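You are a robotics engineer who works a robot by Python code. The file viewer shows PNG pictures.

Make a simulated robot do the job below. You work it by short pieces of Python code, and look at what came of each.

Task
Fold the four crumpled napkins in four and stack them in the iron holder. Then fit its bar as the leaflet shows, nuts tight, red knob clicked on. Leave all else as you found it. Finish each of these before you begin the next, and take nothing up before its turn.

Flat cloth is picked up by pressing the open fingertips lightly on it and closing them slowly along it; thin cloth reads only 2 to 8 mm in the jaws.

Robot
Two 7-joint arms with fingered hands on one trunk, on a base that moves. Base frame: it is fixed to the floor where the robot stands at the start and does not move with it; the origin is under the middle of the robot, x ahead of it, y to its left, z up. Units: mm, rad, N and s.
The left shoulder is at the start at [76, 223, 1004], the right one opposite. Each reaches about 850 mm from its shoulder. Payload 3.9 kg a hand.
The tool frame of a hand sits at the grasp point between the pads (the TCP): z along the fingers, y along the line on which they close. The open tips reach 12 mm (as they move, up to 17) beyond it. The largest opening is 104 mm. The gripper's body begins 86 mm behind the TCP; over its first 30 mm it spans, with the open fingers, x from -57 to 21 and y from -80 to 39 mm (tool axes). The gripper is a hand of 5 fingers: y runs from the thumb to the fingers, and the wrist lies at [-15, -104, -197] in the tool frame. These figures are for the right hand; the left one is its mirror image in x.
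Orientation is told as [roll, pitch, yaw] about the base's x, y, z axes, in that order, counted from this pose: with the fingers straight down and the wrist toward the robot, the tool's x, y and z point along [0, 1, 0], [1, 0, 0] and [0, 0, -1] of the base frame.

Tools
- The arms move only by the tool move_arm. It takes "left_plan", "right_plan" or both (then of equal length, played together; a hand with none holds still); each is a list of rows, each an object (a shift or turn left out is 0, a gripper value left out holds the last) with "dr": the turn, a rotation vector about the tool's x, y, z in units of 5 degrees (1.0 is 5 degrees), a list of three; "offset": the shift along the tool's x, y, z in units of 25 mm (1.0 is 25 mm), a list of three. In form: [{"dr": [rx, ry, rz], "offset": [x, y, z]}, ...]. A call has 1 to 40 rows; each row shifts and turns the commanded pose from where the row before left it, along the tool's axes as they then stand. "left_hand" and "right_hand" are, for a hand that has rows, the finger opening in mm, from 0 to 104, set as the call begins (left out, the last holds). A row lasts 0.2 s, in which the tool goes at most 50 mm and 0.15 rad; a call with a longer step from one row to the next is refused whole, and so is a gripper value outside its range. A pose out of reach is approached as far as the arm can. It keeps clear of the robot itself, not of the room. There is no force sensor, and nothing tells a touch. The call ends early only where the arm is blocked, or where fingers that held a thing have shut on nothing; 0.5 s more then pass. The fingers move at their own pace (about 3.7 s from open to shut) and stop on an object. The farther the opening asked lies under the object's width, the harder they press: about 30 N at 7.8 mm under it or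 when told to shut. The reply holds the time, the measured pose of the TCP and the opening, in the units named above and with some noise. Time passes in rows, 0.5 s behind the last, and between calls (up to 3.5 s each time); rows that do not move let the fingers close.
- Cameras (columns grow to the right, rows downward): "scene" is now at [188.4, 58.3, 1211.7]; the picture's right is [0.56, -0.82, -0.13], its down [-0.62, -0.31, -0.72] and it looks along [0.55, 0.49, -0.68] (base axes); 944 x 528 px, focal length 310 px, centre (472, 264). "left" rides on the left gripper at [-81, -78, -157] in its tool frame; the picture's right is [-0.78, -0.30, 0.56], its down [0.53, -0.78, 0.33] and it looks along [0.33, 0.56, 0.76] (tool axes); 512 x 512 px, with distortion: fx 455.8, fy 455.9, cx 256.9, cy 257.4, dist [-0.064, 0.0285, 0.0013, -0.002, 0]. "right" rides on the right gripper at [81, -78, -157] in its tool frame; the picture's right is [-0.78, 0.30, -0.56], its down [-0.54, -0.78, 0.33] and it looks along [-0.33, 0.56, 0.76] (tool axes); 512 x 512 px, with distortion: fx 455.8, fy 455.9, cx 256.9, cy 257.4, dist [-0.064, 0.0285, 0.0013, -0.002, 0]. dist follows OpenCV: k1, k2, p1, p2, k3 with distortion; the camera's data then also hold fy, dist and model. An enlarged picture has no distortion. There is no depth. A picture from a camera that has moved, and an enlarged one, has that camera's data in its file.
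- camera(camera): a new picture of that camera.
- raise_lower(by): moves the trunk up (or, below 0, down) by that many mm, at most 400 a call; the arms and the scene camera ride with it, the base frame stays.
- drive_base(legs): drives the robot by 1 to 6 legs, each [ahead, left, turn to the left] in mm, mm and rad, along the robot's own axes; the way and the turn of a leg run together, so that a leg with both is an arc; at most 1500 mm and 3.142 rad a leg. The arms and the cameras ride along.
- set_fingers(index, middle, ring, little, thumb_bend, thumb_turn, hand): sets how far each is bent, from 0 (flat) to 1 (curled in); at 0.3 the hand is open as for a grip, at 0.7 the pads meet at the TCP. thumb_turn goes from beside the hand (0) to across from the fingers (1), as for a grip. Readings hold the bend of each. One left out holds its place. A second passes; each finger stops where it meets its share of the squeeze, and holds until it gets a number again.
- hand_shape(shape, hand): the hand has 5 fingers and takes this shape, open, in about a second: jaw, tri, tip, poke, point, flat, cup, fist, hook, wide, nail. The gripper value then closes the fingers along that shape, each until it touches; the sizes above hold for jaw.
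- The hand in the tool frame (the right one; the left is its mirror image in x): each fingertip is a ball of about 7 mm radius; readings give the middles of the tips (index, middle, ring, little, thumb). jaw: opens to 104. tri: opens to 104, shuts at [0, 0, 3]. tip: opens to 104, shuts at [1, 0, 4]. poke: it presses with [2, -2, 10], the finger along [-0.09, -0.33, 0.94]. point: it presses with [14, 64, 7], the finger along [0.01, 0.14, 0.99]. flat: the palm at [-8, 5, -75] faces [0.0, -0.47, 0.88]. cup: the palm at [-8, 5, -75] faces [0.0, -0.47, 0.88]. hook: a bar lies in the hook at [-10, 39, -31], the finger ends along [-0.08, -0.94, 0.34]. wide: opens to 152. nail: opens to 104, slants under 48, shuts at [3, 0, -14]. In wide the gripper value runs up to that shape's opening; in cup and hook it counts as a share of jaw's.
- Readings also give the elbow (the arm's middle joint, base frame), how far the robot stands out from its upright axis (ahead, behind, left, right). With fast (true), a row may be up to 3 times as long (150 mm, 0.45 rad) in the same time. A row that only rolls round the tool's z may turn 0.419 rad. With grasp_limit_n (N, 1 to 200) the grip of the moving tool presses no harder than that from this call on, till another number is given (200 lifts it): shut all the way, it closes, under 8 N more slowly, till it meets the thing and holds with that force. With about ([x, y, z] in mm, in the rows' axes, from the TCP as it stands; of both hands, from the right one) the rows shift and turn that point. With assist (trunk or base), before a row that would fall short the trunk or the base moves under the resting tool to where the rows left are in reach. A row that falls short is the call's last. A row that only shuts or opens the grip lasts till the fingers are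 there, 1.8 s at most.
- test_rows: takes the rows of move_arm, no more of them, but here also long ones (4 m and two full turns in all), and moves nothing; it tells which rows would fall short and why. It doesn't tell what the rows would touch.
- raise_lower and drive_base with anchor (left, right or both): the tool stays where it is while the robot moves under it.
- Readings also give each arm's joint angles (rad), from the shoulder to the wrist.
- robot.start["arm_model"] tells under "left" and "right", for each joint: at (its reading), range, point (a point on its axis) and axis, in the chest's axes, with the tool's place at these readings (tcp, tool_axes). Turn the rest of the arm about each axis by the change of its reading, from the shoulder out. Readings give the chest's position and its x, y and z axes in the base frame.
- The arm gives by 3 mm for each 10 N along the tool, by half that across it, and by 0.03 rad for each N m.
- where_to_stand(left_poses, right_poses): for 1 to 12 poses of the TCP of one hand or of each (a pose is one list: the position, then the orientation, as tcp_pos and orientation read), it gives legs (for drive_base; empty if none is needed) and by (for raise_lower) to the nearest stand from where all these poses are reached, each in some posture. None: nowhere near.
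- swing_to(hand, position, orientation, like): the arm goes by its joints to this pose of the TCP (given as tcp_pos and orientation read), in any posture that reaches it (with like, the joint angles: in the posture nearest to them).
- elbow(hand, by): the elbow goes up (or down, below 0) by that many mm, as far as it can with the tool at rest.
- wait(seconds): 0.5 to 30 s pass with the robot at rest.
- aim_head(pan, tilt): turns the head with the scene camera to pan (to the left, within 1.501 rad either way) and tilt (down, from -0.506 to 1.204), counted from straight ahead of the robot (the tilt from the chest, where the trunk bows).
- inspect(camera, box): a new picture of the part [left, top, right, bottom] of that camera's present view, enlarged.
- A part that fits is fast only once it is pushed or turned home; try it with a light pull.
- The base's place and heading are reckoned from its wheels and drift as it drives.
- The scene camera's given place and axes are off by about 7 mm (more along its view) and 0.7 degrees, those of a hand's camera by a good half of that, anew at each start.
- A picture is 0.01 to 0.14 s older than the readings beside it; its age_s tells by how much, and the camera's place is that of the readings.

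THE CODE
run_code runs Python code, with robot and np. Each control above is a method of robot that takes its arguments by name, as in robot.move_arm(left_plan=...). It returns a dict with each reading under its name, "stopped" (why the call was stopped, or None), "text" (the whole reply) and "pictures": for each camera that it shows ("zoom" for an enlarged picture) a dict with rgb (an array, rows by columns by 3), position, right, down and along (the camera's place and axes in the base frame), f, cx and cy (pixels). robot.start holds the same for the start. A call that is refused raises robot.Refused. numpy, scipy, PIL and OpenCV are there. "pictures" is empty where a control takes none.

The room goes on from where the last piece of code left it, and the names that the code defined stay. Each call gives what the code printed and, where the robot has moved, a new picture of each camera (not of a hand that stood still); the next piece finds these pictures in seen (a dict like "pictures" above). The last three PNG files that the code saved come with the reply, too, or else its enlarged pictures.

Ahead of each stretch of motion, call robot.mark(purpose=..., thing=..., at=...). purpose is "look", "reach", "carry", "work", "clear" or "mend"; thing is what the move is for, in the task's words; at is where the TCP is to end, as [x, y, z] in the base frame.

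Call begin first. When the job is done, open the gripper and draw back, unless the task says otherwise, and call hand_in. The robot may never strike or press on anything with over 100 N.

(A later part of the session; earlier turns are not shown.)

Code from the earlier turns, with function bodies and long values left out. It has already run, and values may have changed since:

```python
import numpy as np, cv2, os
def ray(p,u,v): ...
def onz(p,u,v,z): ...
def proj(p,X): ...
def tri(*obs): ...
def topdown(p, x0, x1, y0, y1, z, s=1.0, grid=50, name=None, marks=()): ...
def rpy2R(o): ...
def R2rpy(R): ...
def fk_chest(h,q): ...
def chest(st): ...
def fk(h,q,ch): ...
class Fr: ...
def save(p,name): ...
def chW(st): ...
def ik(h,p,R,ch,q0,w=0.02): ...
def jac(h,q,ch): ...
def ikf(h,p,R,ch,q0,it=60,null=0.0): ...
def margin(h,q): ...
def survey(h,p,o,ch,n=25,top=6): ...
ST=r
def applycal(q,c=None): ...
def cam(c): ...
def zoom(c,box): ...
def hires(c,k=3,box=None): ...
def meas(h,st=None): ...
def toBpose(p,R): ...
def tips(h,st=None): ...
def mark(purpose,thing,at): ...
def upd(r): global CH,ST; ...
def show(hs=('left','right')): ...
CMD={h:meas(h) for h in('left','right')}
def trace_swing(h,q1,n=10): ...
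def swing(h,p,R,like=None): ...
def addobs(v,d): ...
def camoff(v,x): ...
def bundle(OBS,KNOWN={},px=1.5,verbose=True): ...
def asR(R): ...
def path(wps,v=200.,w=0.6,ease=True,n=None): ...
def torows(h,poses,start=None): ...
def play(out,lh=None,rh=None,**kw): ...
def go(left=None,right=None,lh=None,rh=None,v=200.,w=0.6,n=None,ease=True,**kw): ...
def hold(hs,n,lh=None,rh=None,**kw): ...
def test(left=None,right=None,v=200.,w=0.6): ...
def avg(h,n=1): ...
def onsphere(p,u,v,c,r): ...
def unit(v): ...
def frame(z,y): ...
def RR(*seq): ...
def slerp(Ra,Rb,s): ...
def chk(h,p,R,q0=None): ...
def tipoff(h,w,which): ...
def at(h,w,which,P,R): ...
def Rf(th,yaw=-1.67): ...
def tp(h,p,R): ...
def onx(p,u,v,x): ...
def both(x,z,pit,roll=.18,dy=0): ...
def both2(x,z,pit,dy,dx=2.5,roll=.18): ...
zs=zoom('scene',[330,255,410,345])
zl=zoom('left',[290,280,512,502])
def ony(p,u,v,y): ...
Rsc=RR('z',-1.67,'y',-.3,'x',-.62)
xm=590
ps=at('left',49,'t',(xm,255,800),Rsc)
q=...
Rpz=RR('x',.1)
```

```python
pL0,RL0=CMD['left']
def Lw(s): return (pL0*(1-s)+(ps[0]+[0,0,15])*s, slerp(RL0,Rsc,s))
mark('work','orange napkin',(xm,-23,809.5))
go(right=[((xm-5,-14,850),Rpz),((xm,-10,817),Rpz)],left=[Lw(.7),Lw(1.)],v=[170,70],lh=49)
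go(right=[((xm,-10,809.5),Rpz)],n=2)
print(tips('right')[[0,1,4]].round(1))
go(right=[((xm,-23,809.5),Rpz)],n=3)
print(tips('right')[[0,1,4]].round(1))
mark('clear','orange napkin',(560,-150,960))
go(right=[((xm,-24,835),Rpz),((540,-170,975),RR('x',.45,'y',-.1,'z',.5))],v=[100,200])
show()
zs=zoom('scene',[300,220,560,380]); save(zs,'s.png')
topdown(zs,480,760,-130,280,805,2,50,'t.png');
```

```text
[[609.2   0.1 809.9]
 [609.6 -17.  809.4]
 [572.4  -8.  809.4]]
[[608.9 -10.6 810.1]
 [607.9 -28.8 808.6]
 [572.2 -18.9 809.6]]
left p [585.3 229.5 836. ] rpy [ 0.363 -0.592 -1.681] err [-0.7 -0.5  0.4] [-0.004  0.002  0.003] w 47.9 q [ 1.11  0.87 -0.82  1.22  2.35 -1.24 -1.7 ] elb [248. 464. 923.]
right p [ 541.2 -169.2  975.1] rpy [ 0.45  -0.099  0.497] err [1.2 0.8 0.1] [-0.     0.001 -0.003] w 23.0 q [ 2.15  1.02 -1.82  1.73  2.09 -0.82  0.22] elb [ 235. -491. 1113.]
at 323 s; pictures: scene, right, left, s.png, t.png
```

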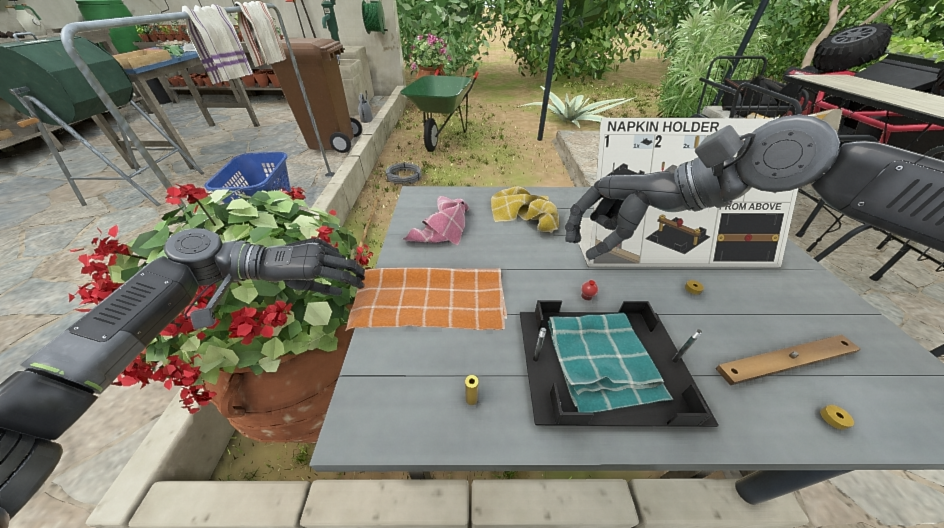

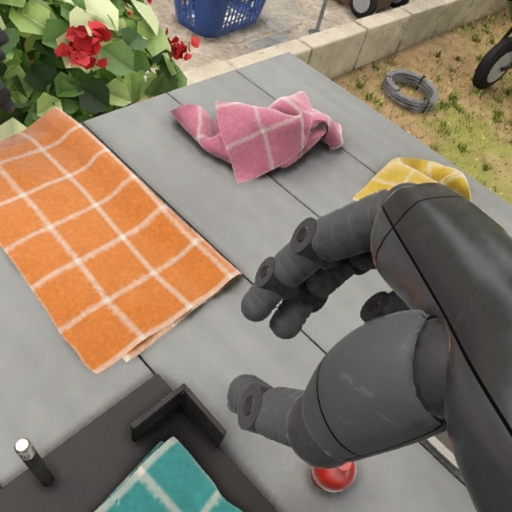

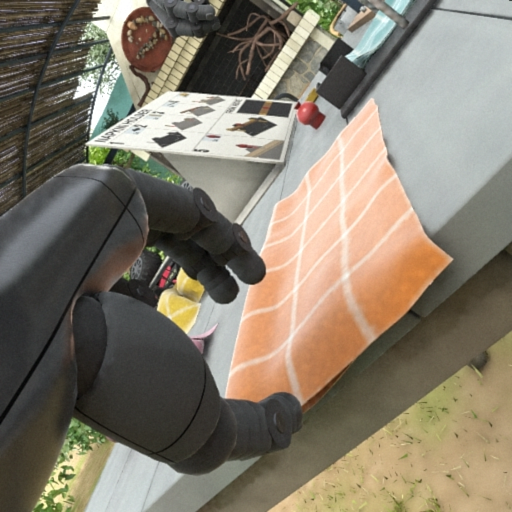

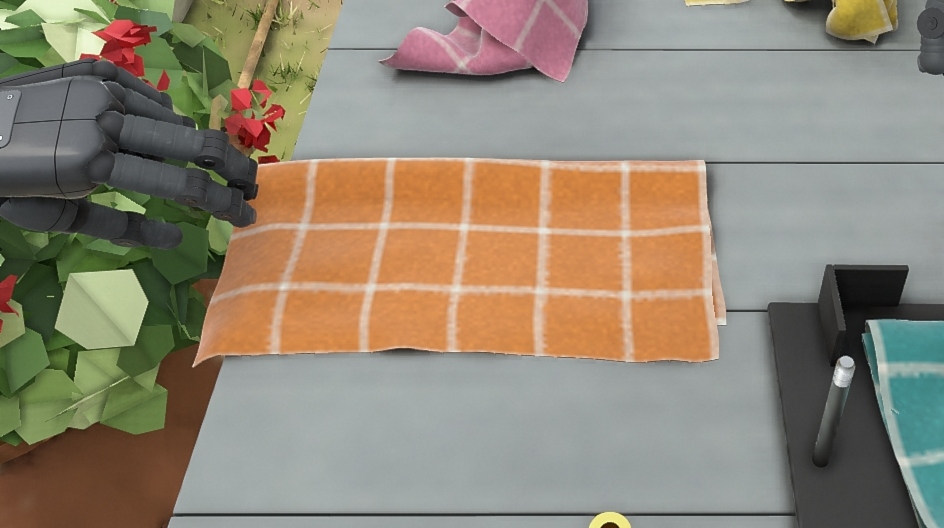

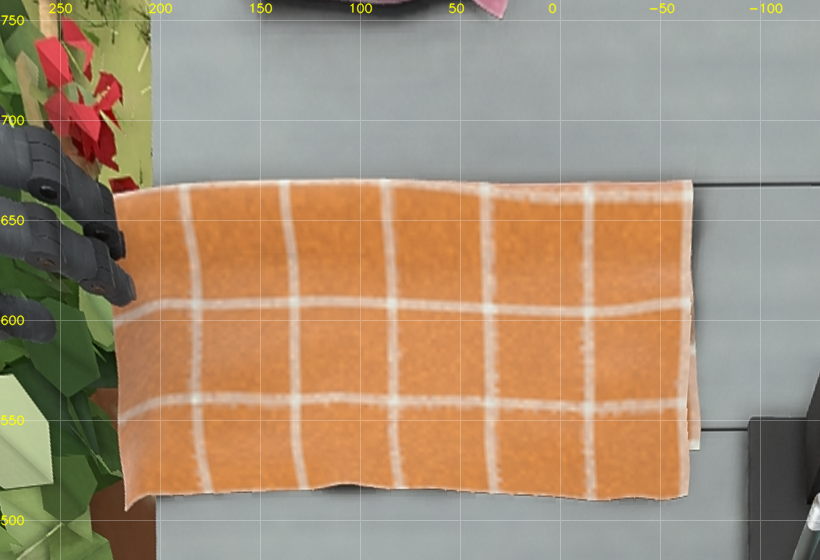

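```python
zl=zoom('left',[260,220,480,440]); save(zl,'l.png')
zs=zoom('scene',[330,255,410,345]); save(zs,'s.png')
```

```text
at 323 s; pictures: l.png, s.png
```

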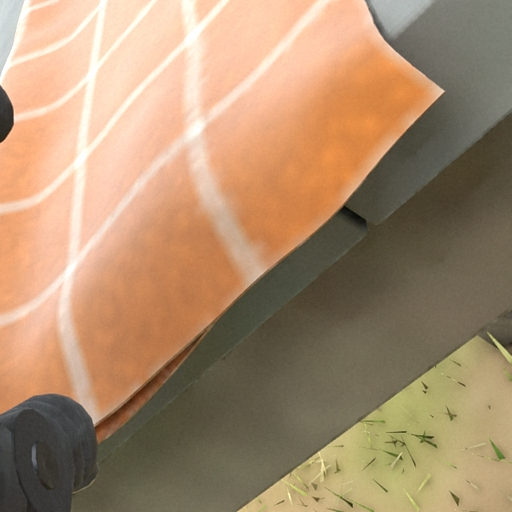

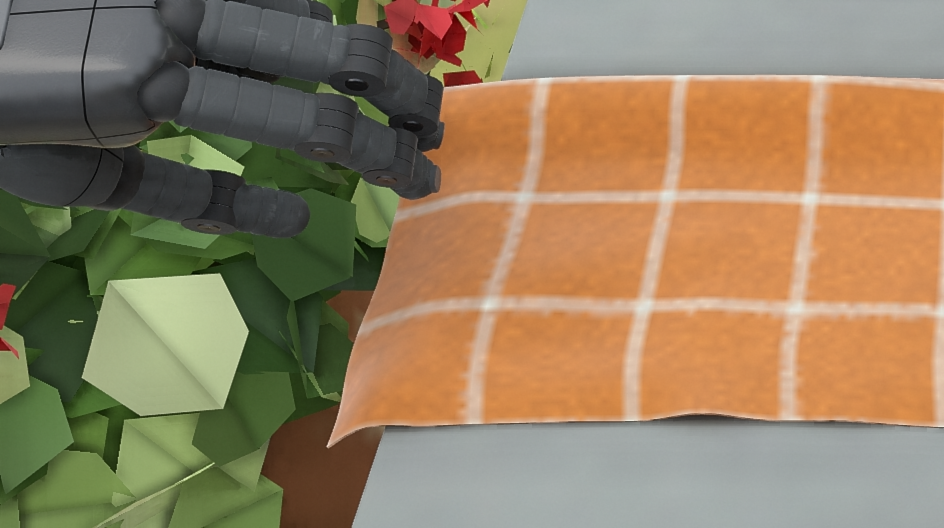

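```python
print(tri((zs,328,447),(zl,445,92)),tri((zs,360,333),(zl,258,277)),tri((zs,396,215),(zl,92,424)))
print([ony(zl,110,437,y).round() for y in (216,220,224)])
print(tri((zs,215,226),(cam('left'),280,420)), tips('left')[4])
```

```text
(array([511.661, 221.148, 796.196]), [0.9, 0.9]) (array([557.461, 225.229, 795.469]), [1.4, 1.4]) (array([607.292, 227.278, 796.9  ]), [0.7, 0.7])
[array([619., 216., 785.]), array([615., 220., 788.]), array([612., 224., 790.])]
(array([576.671, 270.402, 824.511]), [0.9, 0.9]) [588.94  253.828 815.099]
at 323 s; pictures: none, as the robot has not moved
```

```python
xm=593
def scoop(xm,yin=215,yend=211):
    mark('reach','%s napkin'%NAP,at('left',0,'t',(xm,yend,813),Rsc)[0])
    go(left=[at('left',49,'t',(xm,250,783),Rsc),at('left',49,'t',(xm,236,777),Rsc),at('left',49,'t',(xm,yin,777.5),Rsc)],v=70)
    z0=zoom('left',[180,220,436,476]); save(z0,'l0.png')
    N=9; rows=[]
    for i in range(1,N+1):
        w=max(0,49-5.6*(i+.3)); s=min(1,i/5.)
        rows.append(at('left',w,'t',(xm,yin+1*s+(yend-yin-1)*max(0,(i-5)/4),777.5+31*s+4.5*max(0,(i-5)/4)),Rsc))
    play({'left':rows},lh=0,grasp_limit_n=12)
    if ST['left_width']>7: hold(['left'],1)
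    print(ST['left_width'],tips('left')[[0,1,4]].round(1))
NAP='orange'
scoop(xm)
zl=zoom('left',[180,220,436,476]); save(zl,'l.png')
zs=zoom('scene',[300,240,420,345]); save(zs,'s.png')
```

```text
0.0 [[582.  198.9 815.9]
 [600.  200.8 818.5]
 [593.5 212.1 810.8]]
at 327 s; pictures: scene, left, l0.png, l.png, s.png
```

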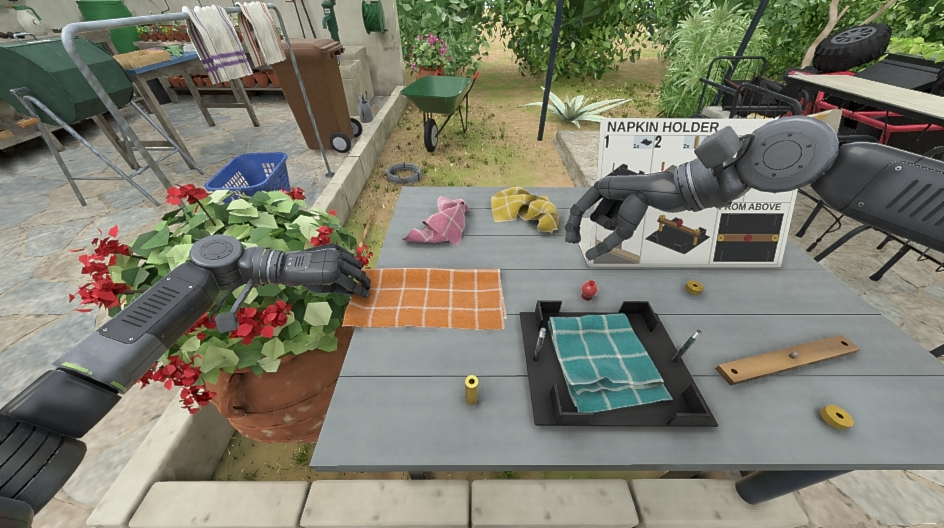

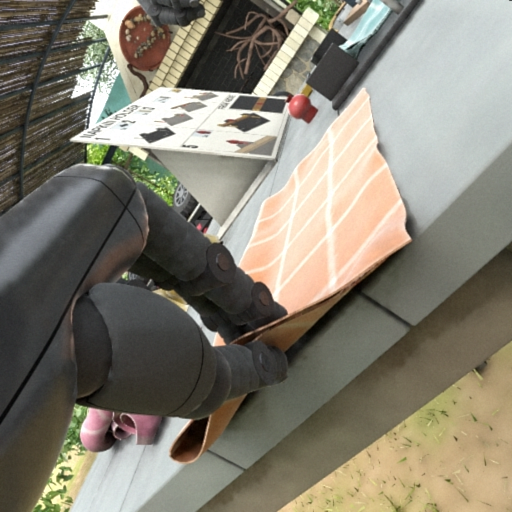

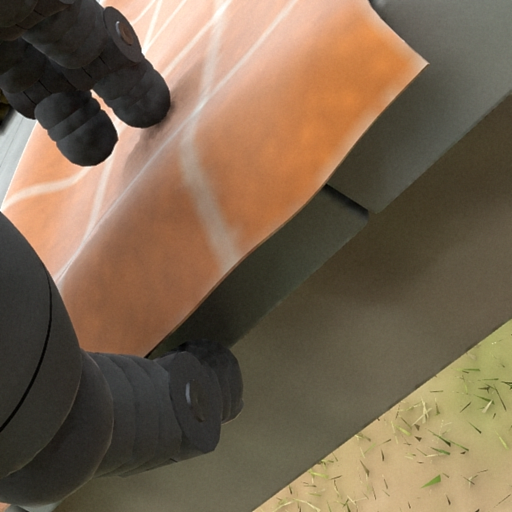

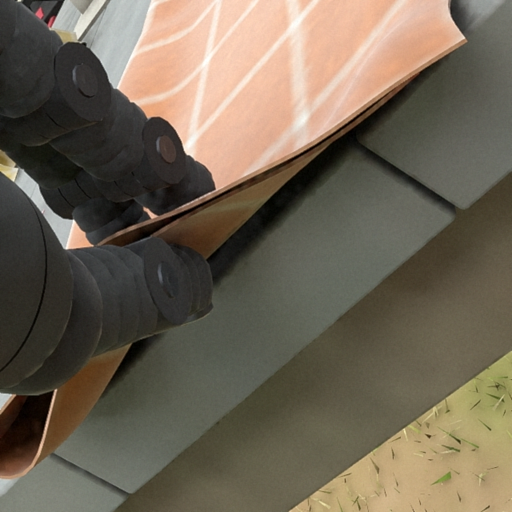

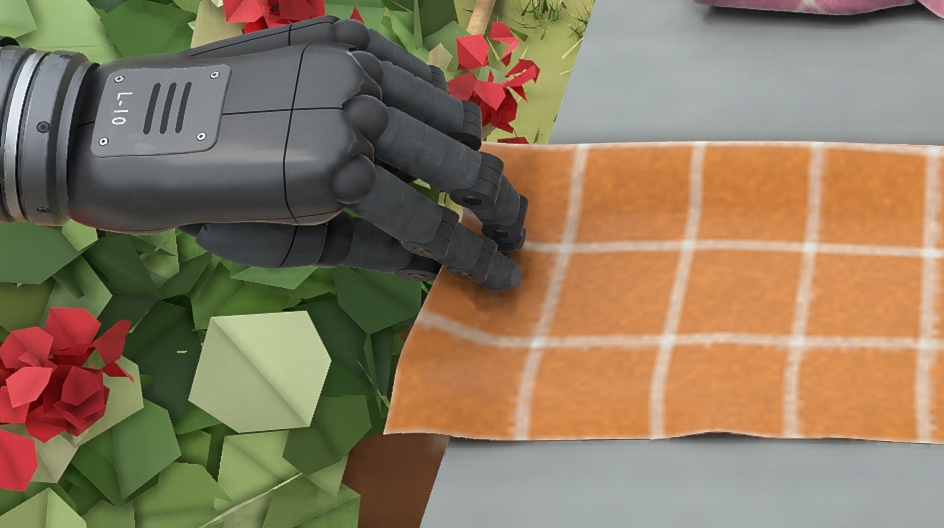

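```python
def handpts(h,p,R,w=0):
    s=1 if h=='right' else -1
    P={'backI':(s*21,39,-86),'backI2':(s*21,39,-116),'backL':(-s*57,39,-86),'pipI':(s*17,38+w*.35,-45),'pipM':(-s*17,38+w*.35,-45),'dipI':(s*16,24+w*.45,-15),'ring':(-s*35,41,-55),'little':(-s*55,35,-60),'thumb':(0,-45-w*.3,-60),'thenar':(s*15,-70,-100),'cam':(s*81,-78,-157),'wrist':(-s*15,-104,-197)}
    return {k:(p+R@np.array(v,float)).round() for k,v in P.items()}
for th,z in [(.82,830),(.68,830)]:
    print(th,handpts('left',np.array([590,-58,z]),Rf(th),28))
print(CMD['left'][0])
```

```text
0.82 {'backI': array([ 537., -135.,  853.]), 'backI2': array([ 526., -155.,  873.]), 'backL': array([ 609., -159.,  869.]), 'pipI': array([ 555., -115.,  821.]), 'pipM': array([ 586., -126.,  828.]), 'dipI': array([567., -88., 810.]), 'ring': array([ 600., -133.,  843.]), 'little': array([ 617., -139.,  855.]), 'thumb': array([572., -62., 908.]), 'thenar': array([544., -72., 943.]), 'cam': array([463., -85., 973.]), 'wrist': array([ 539., -123., 1037.])}
0.68 {'backI': array([ 537., -131.,  865.]), 'backI2': array([ 526., -148.,  887.]), 'backL': array([ 610., -153.,  882.]), 'pipI': array([ 555., -116.,  829.]), 'pipM': array([ 586., -125.,  837.]), 'dipI': array([567., -90., 814.]), 'ring': array([ 600., -131.,  853.]), 'little': array([ 617., -135.,  865.]), 'thumb': array([573., -51., 908.]), 'thenar': array([546., -57., 945.]), 'cam': array([465., -64., 977.]), 'wrist': array([ 542.,  -94., 1045.])}
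[591.268 206.217 820.001]
at 327 s; pictures: none, as the robot has not moved
```

```python
x=591
wl=[((x,241,826),Rsc),((x,208,884),Rf(-.3)),((x,130,906),Rf(.1)),((x,45,878),Rf(.48)),((x,-20,831),Rf(.75))]
pRw=(np.array([450,-270,1030.]),RR('x',.6,'z',.5))
pR0,RR0=CMD['right']
wr=[(pR0*(1-s)+pRw[0]*s,slerp(RR0,pRw[1],s)) for s in (.2,.6,1,1,1)]
test(left=wl,right=wr,v=110)
mark('work','orange napkin',wl[-1][0])
go(left=wl,right=wr,v=[70,120,120,120,100],w=.6)
show()
zs=zoom('scene',[340,230,580,380]); save(zs,'s.png')
topdown(zs,480,760,-130,280,805,2,50,'t.png');
```

```text
18 rows: every row is in reach
left fingertips at the last pose, as now bent (base frame): [[634.0, 797.0, 824.0], [653.0, 795.0, 828.0], [651.0, 758.0, 882.0], [660.0, 753.0, 890.0], [642.0, 807.0, 835.0]]
right fingertips at the last pose, as now bent (base frame): [[557.0, 543.0, 1032.0], [567.0, 532.0, 1024.0], [577.0, 479.0, 1063.0], [584.0, 469.0, 1061.0], [534.0, 514.0, 1028.0]]
left p [590.4 -20.3 831.4] rpy [ 0.297  0.756 -1.674] err [-0.6 -0.3  0.4] [ 0.006  0.001 -0.002] w 0.0 q [ 1.75 -0.03 -1.57  1.08  1.33 -1.52 -0.75] elb [ 387.  193. 1045.]
right p [ 450.6 -269.5 1030.7] rpy [0.606 0.    0.502] err [0.6 0.5 0.7] [0.005 0.003 0.002] w 23.0 q [ 2.28  1.32 -1.75  1.75  2.31 -1.21  0.14] elb [ 149. -534. 1092.]
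at 332 s; pictures: scene, right, left, s.png, t.png
```

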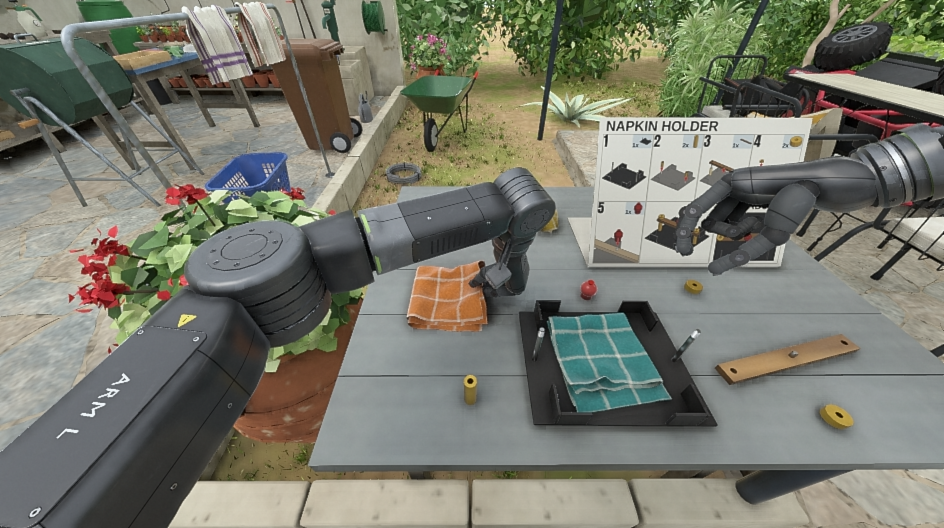

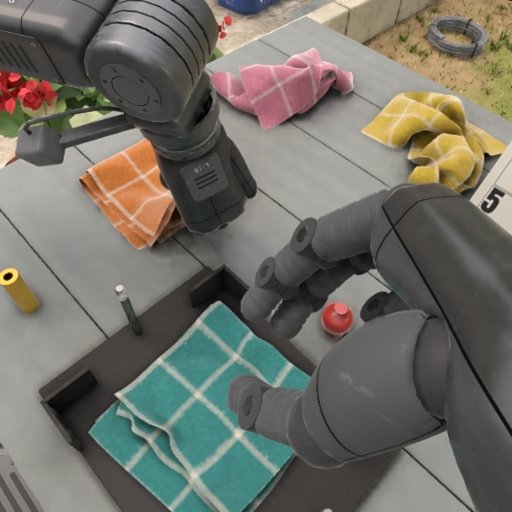

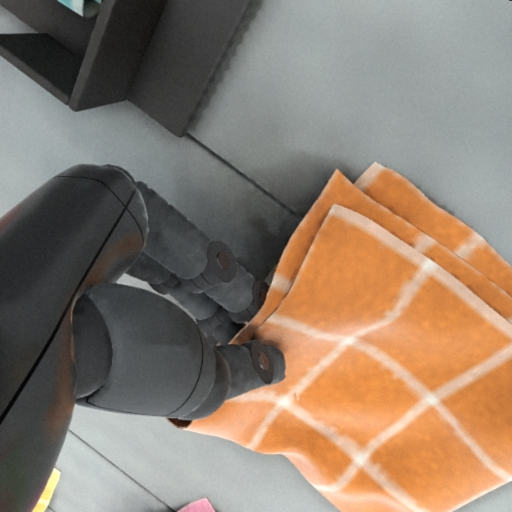

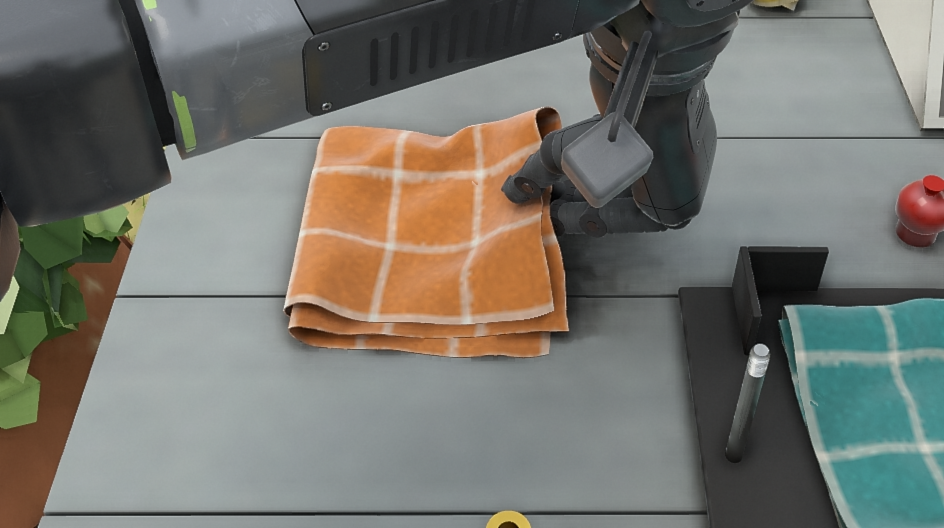

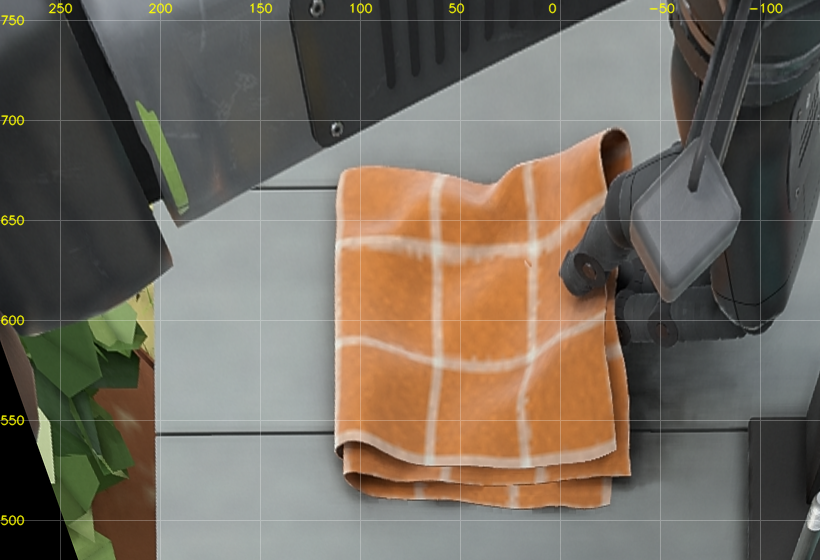

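```python
go(left=[((591,-30,831),Rf(.72))],n=2)
mark('clear','orange napkin',(560,200,1000))
hold(['left'],1,lh=26)
Lpark=(np.array([560,230,1010.]),RR('z',-.6,'y',-.3,'x',-.45))
wl=[((591,-46,838),Rf(.66)),((590,-52,880),Rf(.5)),((580,60,990),Rf(.1,-1.3)),Lpark]
q=None
for p,R in wl: q=chk('left',p,R,q)
go(left=wl,v=[70,120,220,220],w=.65)
show()
zs=zoom('scene',[360,240,540,360]); save(zs,'s.png')
topdown(zs,480,720,-130,180,808,2.5,50,'t.png');
```

```text
left [591 -46 838] [ 1.76 -0.05 -1.56  1.04  1.38 -1.45 -0.75] e 0.0 0.000 m 0.35 elb [ 387.  182. 1050.] wr [ 544.  -77. 1054.]
left [590 -52 880] [ 1.81  0.03 -1.49  1.11  1.48 -1.4  -0.74] e 0.0 0.000 m 0.43 elb [ 388.  208. 1068.] wr [ 546.  -48. 1099.]
left [580  60 990] [ 1.87  0.51 -1.28  1.52  1.57 -1.31 -0.38] e 0.0 0.000 m 0.69 elb [ 353.  364. 1087.] wr [ 515.  130. 1192.]
left [ 560.  230. 1010.] [ 1.46  1.21 -0.95  1.88  1.63 -0.78  0.19] e 0.0 0.000 m 0.63 elb [ 190.  520. 1020.] wr [ 427.  366. 1128.]
left p [ 560.1  230.3 1009.5] rpy [-0.239 -0.485 -0.472] err [ 0.1  0.3 -0.5] [-0.001 -0.001 -0.001] w 25.9 q [ 1.45  1.2  -0.92  1.89  1.61 -0.8   0.21] elb [ 192.  523. 1016.]
right p [ 450.7 -268.7 1030.5] rpy [0.604 0.    0.502] err [0.7 1.3 0.5] [0.004 0.002 0.002] w 23.0 q [ 2.28  1.32 -1.75  1.74  2.31 -1.21  0.13] elb [ 149. -534. 1092.]
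at 340 s; pictures: scene, left, s.png, t.png
```

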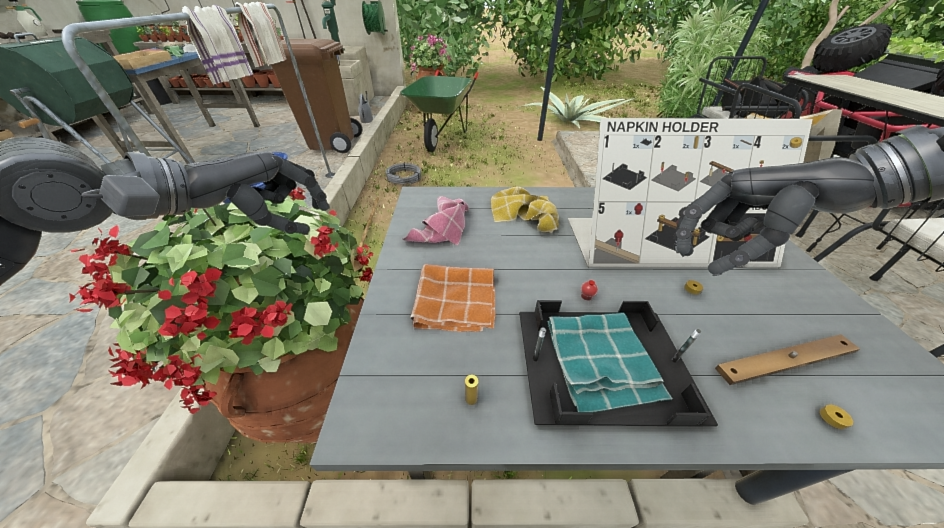

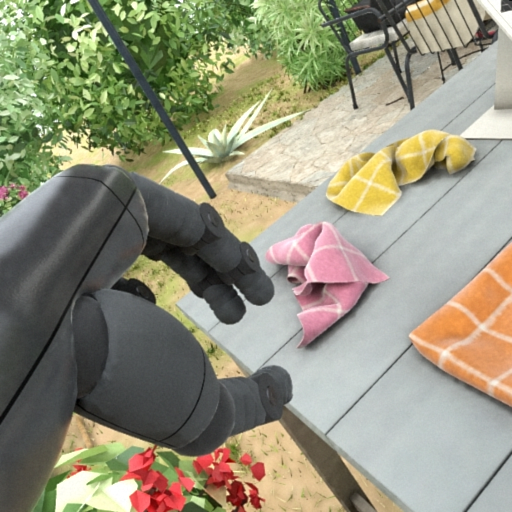

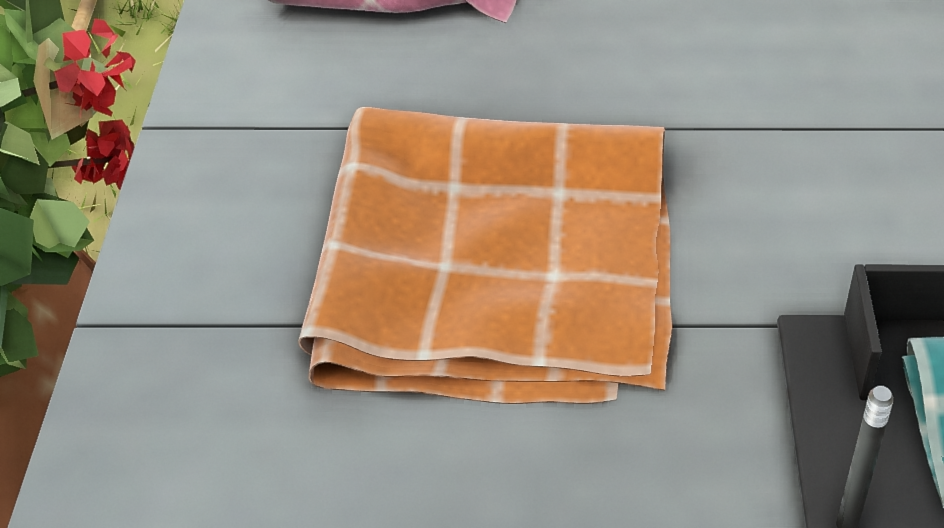

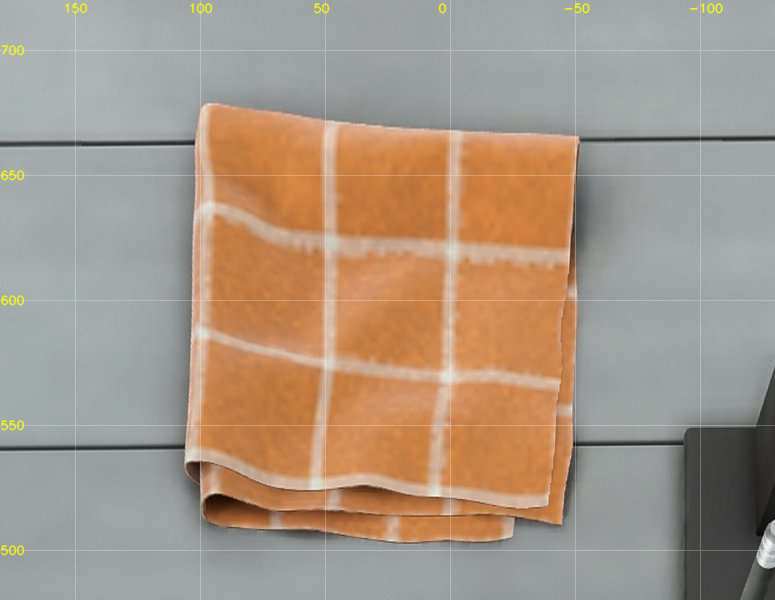

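```python
Rt=RR('z',1.5,'y',-.05)
gT=np.array([590,83.,811])
wr=[((545,-60,960),slerp(CMD['right'][1],Rt,.6)),(gT+[0,0,55],Rt),(gT+[0,0,14],Rt)]
q=None
for p,R in wr: q=chk('right',p,R,q)
test(right=wr)
mark('reach','orange napkin',gT)
go(right=wr,rh=40,v=[220,200,90])
zr=zoom('right',[100,200,400,500]); save(zr,'r.png'); print(tips('right')[[0,1,4]].round(1))
```

```text
right [545 -60 960] [ 1.72  0.61 -1.22  1.49  1.86 -1.23 -0.17] e 0.0 0.000 m 0.78 elb [ 340. -397. 1043.] wr [ 540. -192. 1141.]
right [590.  83. 866.] [ 1.61  0.11 -1.23  1.05  1.62 -1.23 -0.65] e 0.0 0.000 m 0.51 elb [ 386. -241. 1005.] wr [ 588.  -22. 1063.]
right [590.  83. 825.] [ 1.53  0.1  -1.21  1.05  1.56 -1.19 -0.68] e 0.0 0.000 m 0.51 elb [ 382. -240.  978.] wr [ 588.  -22. 1022.]
13 rows: every row is in reach
right fingertips at the last pose, as now bent (base frame): [[612.0, 914.0, 821.0], [629.0, 916.0, 823.0], [646.0, 892.0, 883.0], [657.0, 892.0, 889.0], [625.0, 878.0, 823.0]]
[[583.9 112.2 822.1]
 [600.8 110.8 822.6]
 [588.7  56.3 824. ]]
at 344 s; pictures: scene, right, r.png
```

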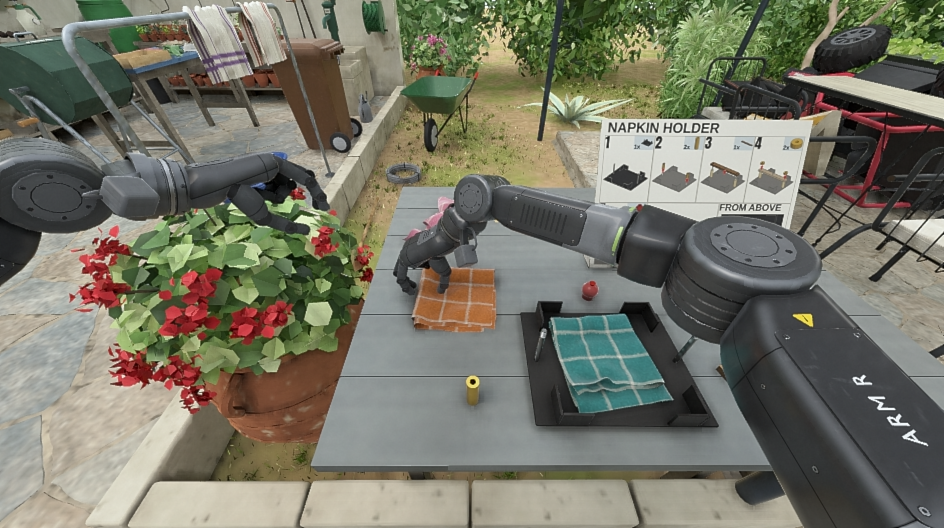

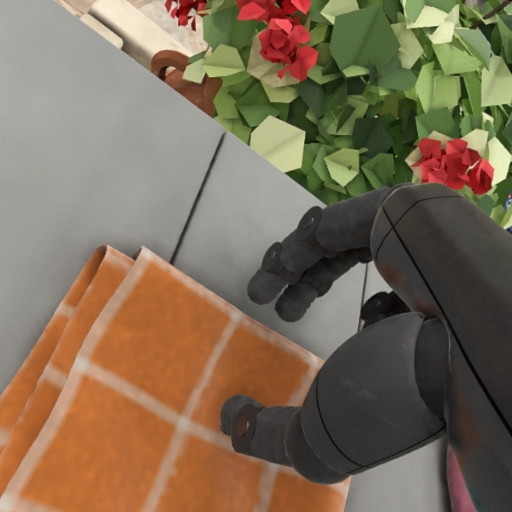

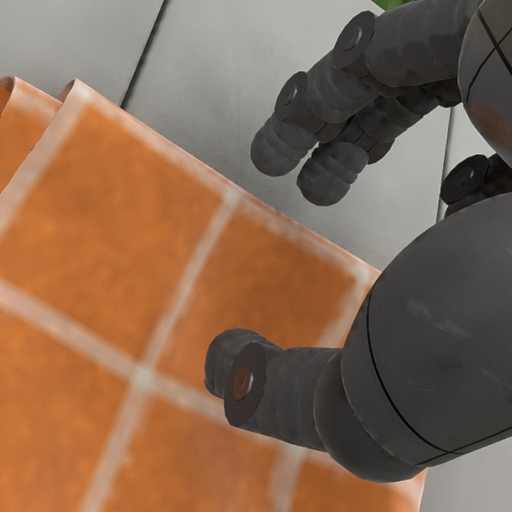

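```python
go(right=[(gT,Rt)],n=2)
hold(['right'],1,rh=0,grasp_limit_n=12)
print(ST['right_width'],tips('right')[[0,1,4]].round(1))
zr=zoom('right',[100,200,400,500]); save(zr,'r0.png')
mark('carry','orange napkin',(510,-219,840))
go(right=[(gT+[0,-15,70],Rt)],v=100)
print(ST['right_width'])
zs=zoom('scene',[360,210,540,360]); save(zs,'s.png')
```

```text
0.0 [[582.5  88.7 809.5]
 [600.7  89.9 810.7]
 [591.4  73.9 811. ]]
0.0
at 349 s; pictures: scene, right, r0.png, s.png
```

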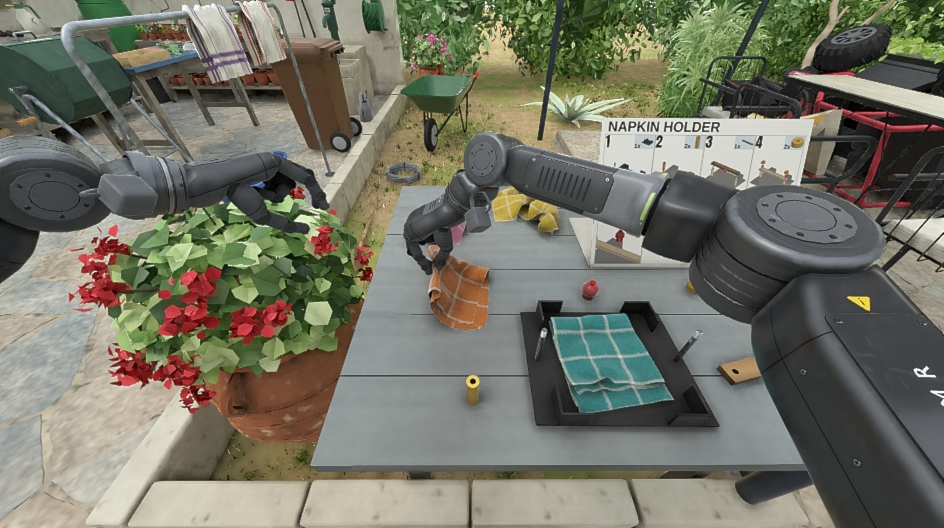

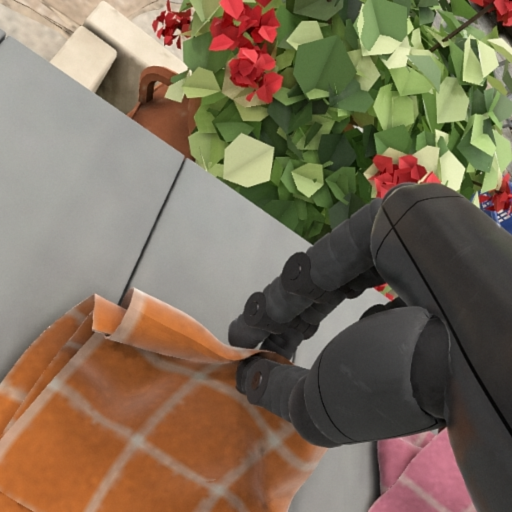

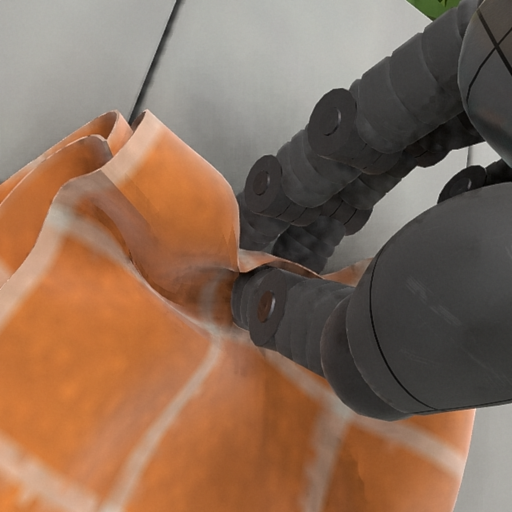

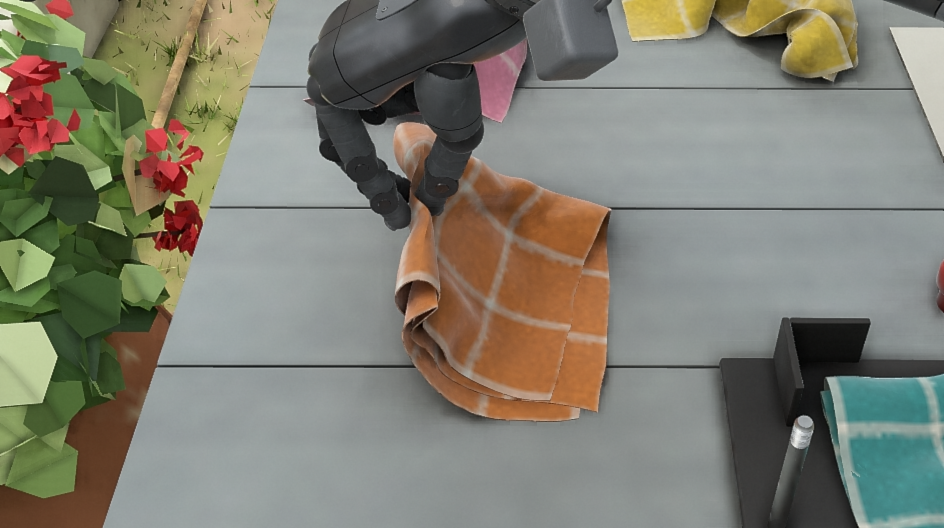

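```python
zs=zoom('scene',[405,240,505,335]); save(zs,'s.png')
zl=cam('left'); save(zl,'l.png')
zr=zoom('right',[40,260,290,510]); save(zr,'r.png')
```

```text
at 349 s; pictures: s.png, l.png, r.png
```

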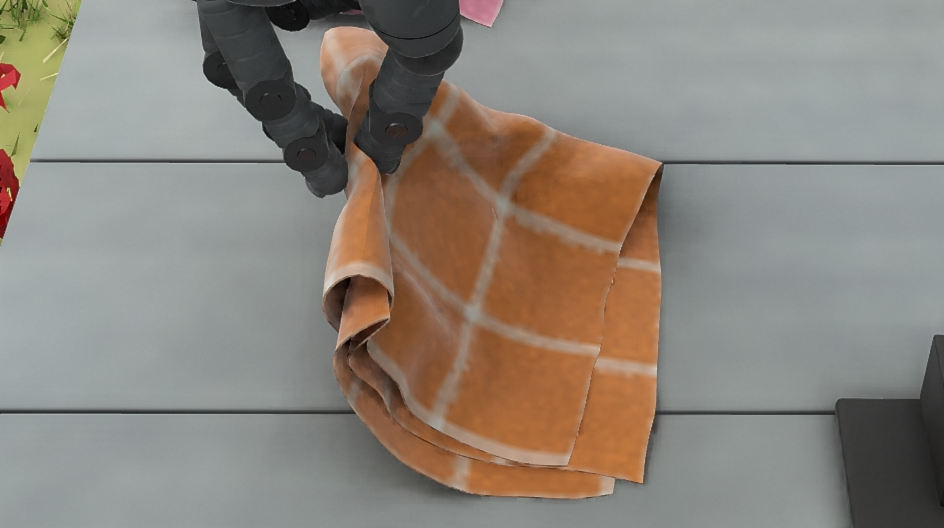

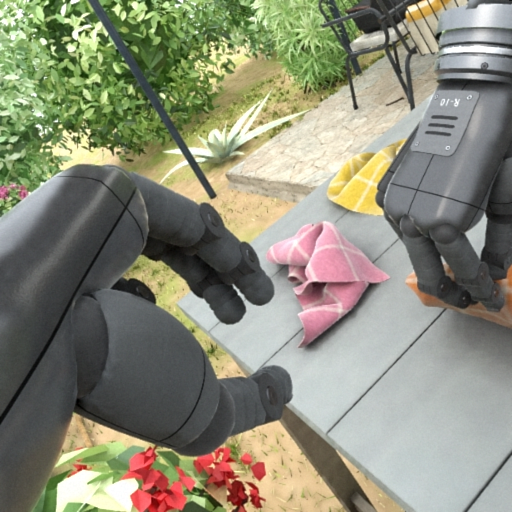

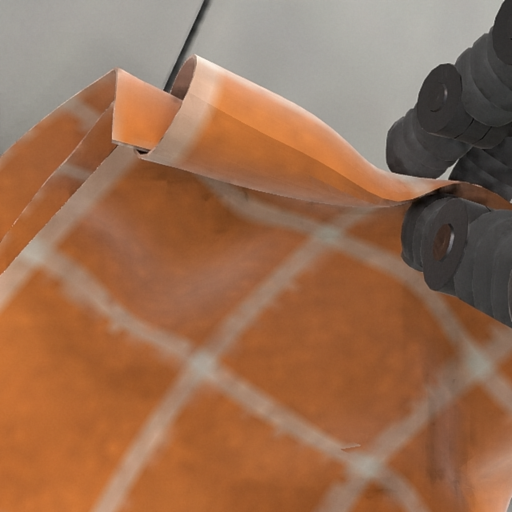

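```python
Rin=RR('y',.34)
wr=[((578,25,1020),RR('z',1.3)),((450,-120,1068),RR('z',.55,'y',.2)),((312,-212,1040),Rin),((305,-214,1000),Rin)]
q=None
for p,R in wr: q=chk('right',p,R,q)
test(right=wr,v=150)
go(right=wr,v=[140,170,170,100])
show(['right'])
zs=zoom('scene',[480,250,800,528]); save(zs,'s.png')
```

```text
right [ 578   25 1020] [ 1.91  0.26 -1.24  1.15  1.8  -1.36 -0.36] e 0.0 0.000 m 0.64 elb [ 378. -288. 1100.] wr [ 564.  -80. 1217.]
right [ 450 -120 1068] [ 2.17  0.76 -1.34  1.81  1.82 -1.53  0.63] e 0.0 0.000 m 0.47 elb [ 289. -434. 1150.] wr [ 410. -187. 1277.]
right [ 312 -212 1040] [ 2.4   1.06 -1.42  2.25  2.   -1.81  1.26] e 0.0 0.000 m 0.20 elb [ 200. -499. 1153.] wr [ 279. -227. 1261.]
right [ 305 -214 1000] [ 2.32  1.12 -1.43  2.37  1.93 -1.75  1.29] e 0.0 0.000 m 0.14 elb [ 196. -509. 1133.] wr [ 272. -229. 1221.]
20 rows: every row is in reach
right fingertips at the last pose, as now bent (base frame): [[397.0, 563.0, 996.0], [400.0, 546.0, 995.0], [419.0, 532.0, 1064.0], [422.0, 520.0, 1069.0], [386.0, 550.0, 1002.0]]
right p [ 306.  -213.5 1001.2] rpy [-0.004  0.342 -0.001] err [1.  0.5 1.2] [-0.004  0.002  0.   ] w 0.0 q [ 2.62  1.11 -1.77  2.36  1.97 -1.62  1.23] elb [ 168. -507. 1167.]
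at 354 s; pictures: scene, right, s.png
```

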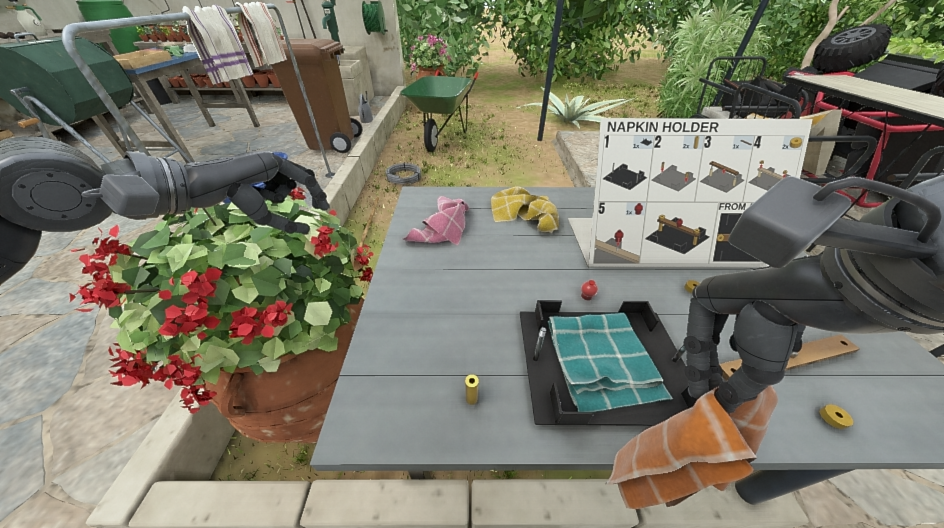

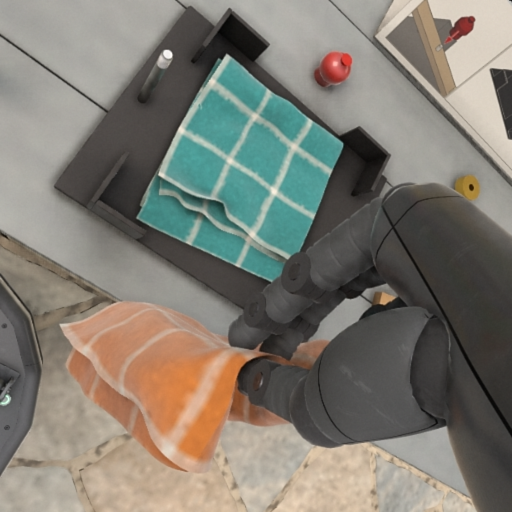

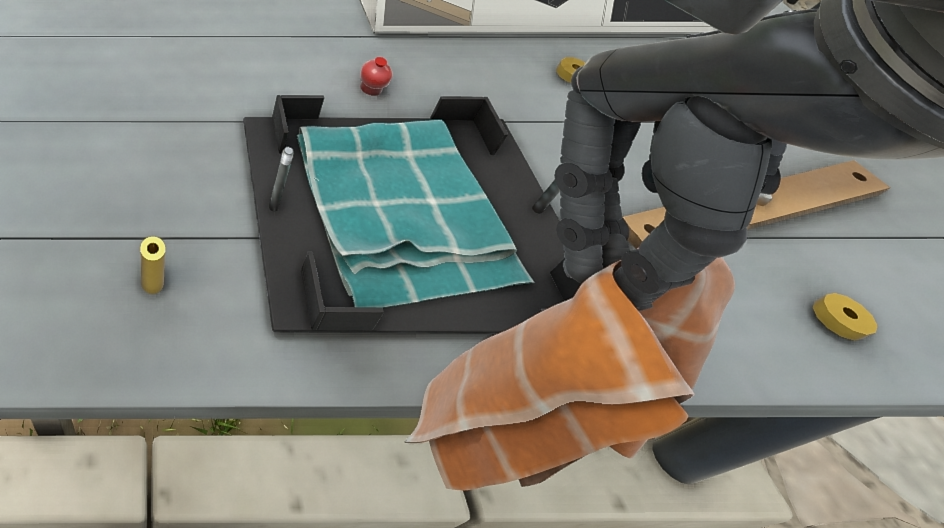

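```python
zr=zoom('right',[40,230,322,512]); save(zr,'r.png')
zs=zoom('scene',[590,370,800,528]); save(zs,'s.png')
```

```text
at 354 s; pictures: r.png, s.png
```

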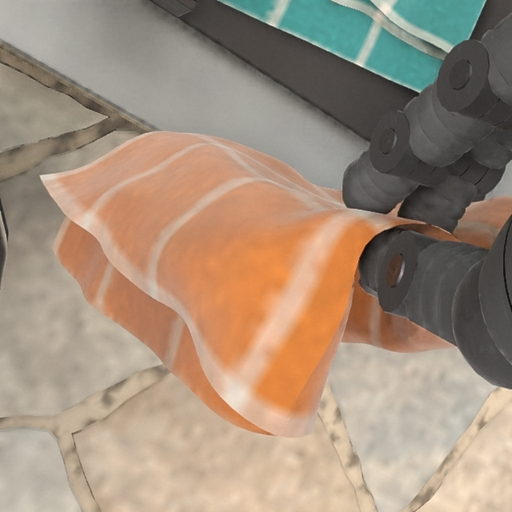

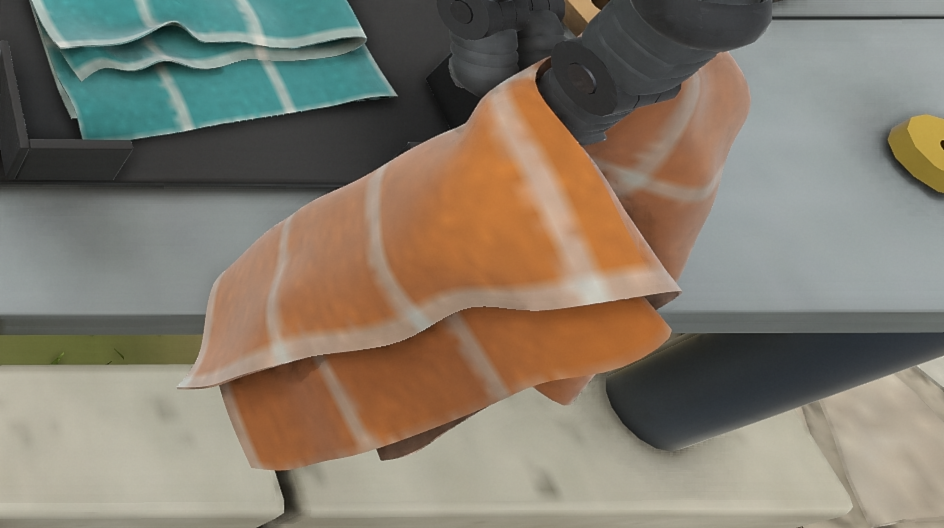

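```python
for nm,a,b in [('c1',(178,387),(40,177)),('c2',(255,468),(55,255)),('foldend',(680,292),(310,432)),('midx',(593,290),(238,392)),('s2',(415,320),(152,280)),('s1',(280,352),(88,220)),('s2top',(378,170),(250,180)),('s1top',(288,220),(205,145))]:
    X,e=tri((zs,*a),(zr,*b)); print(nm,X.round(1),e)
print(onsphere(zs,567,404,meas('right')[0],150),onsphere(zs,735,55,meas('right')[0],75))
```

```text
c1 [ 266.7 -152.   859.5] [0.3, 0.3]
c2 [ 246.1 -170.9  856.7] [1.1, 1.1]
foldend [ 254.2 -220.4  997.3] [0.8, 0.8]
midx [ 254.9 -201.1  996.4] [0.3, 0.3]
s2 [ 261.9 -184.1  950.1] [0.7, 0.7]
s1 [ 265.  -167.3  905.9] [0.3, 0.3]
s2top [ 297.9 -192.1  951.5] [0.6, 0.6]
s1top [ 303.1 -187.8  898.4] [0.5, 0.5]
[array([ 215.519, -124.733, 1081.384]), array([ 261.095, -268.301,  868.984])] [array([ 274.314, -199.817, 1067.78 ]), array([ 316.937, -285.626,  983.726])]
at 354 s; pictures: none, as the robot has not moved
```

```python
wr=[((385,-220,1000),RR('y',.34,'z',-.1)),((415,-221,968),RR('y',.36,'z',-.15)),((470,-221,936),RR('y',.4,'z',-.15)),((497,-221,895),RR('y',.42,'z',-.1,'x',-.08))]
q=None
for p,R in wr: q=chk('right',p,R,q)
go(right=wr,v=90)
zs=zoom('scene',[500,260,740,440]); save(zs,'s.png')
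```

```text
right [ 385 -220 1000] [ 2.28  1.02 -1.56  2.13  1.77 -1.71  1.22] e 0.0 0.000 m 0.29 elb [ 221. -493. 1139.] wr [ 351. -232. 1221.]
right [ 415 -221  968] [ 2.19  0.99 -1.6   2.07  1.68 -1.66  1.22] e 0.0 0.000 m 0.34 elb [ 236. -488. 1126.] wr [ 385. -232. 1189.]
right [ 470 -221  936] [ 2.08  0.91 -1.63  1.88  1.6  -1.6   1.11] e 0.0 0.000 m 0.41 elb [ 266. -470. 1112.] wr [ 449. -233. 1158.]
right [ 497 -221  895] [ 1.99  0.83 -1.67  1.78  1.51 -1.57  1.04] e 0.0 0.000 m 0.43 elb [ 290. -451. 1099.] wr [ 481. -217. 1118.]
at 358 s; pictures: scene, right, s.png
```

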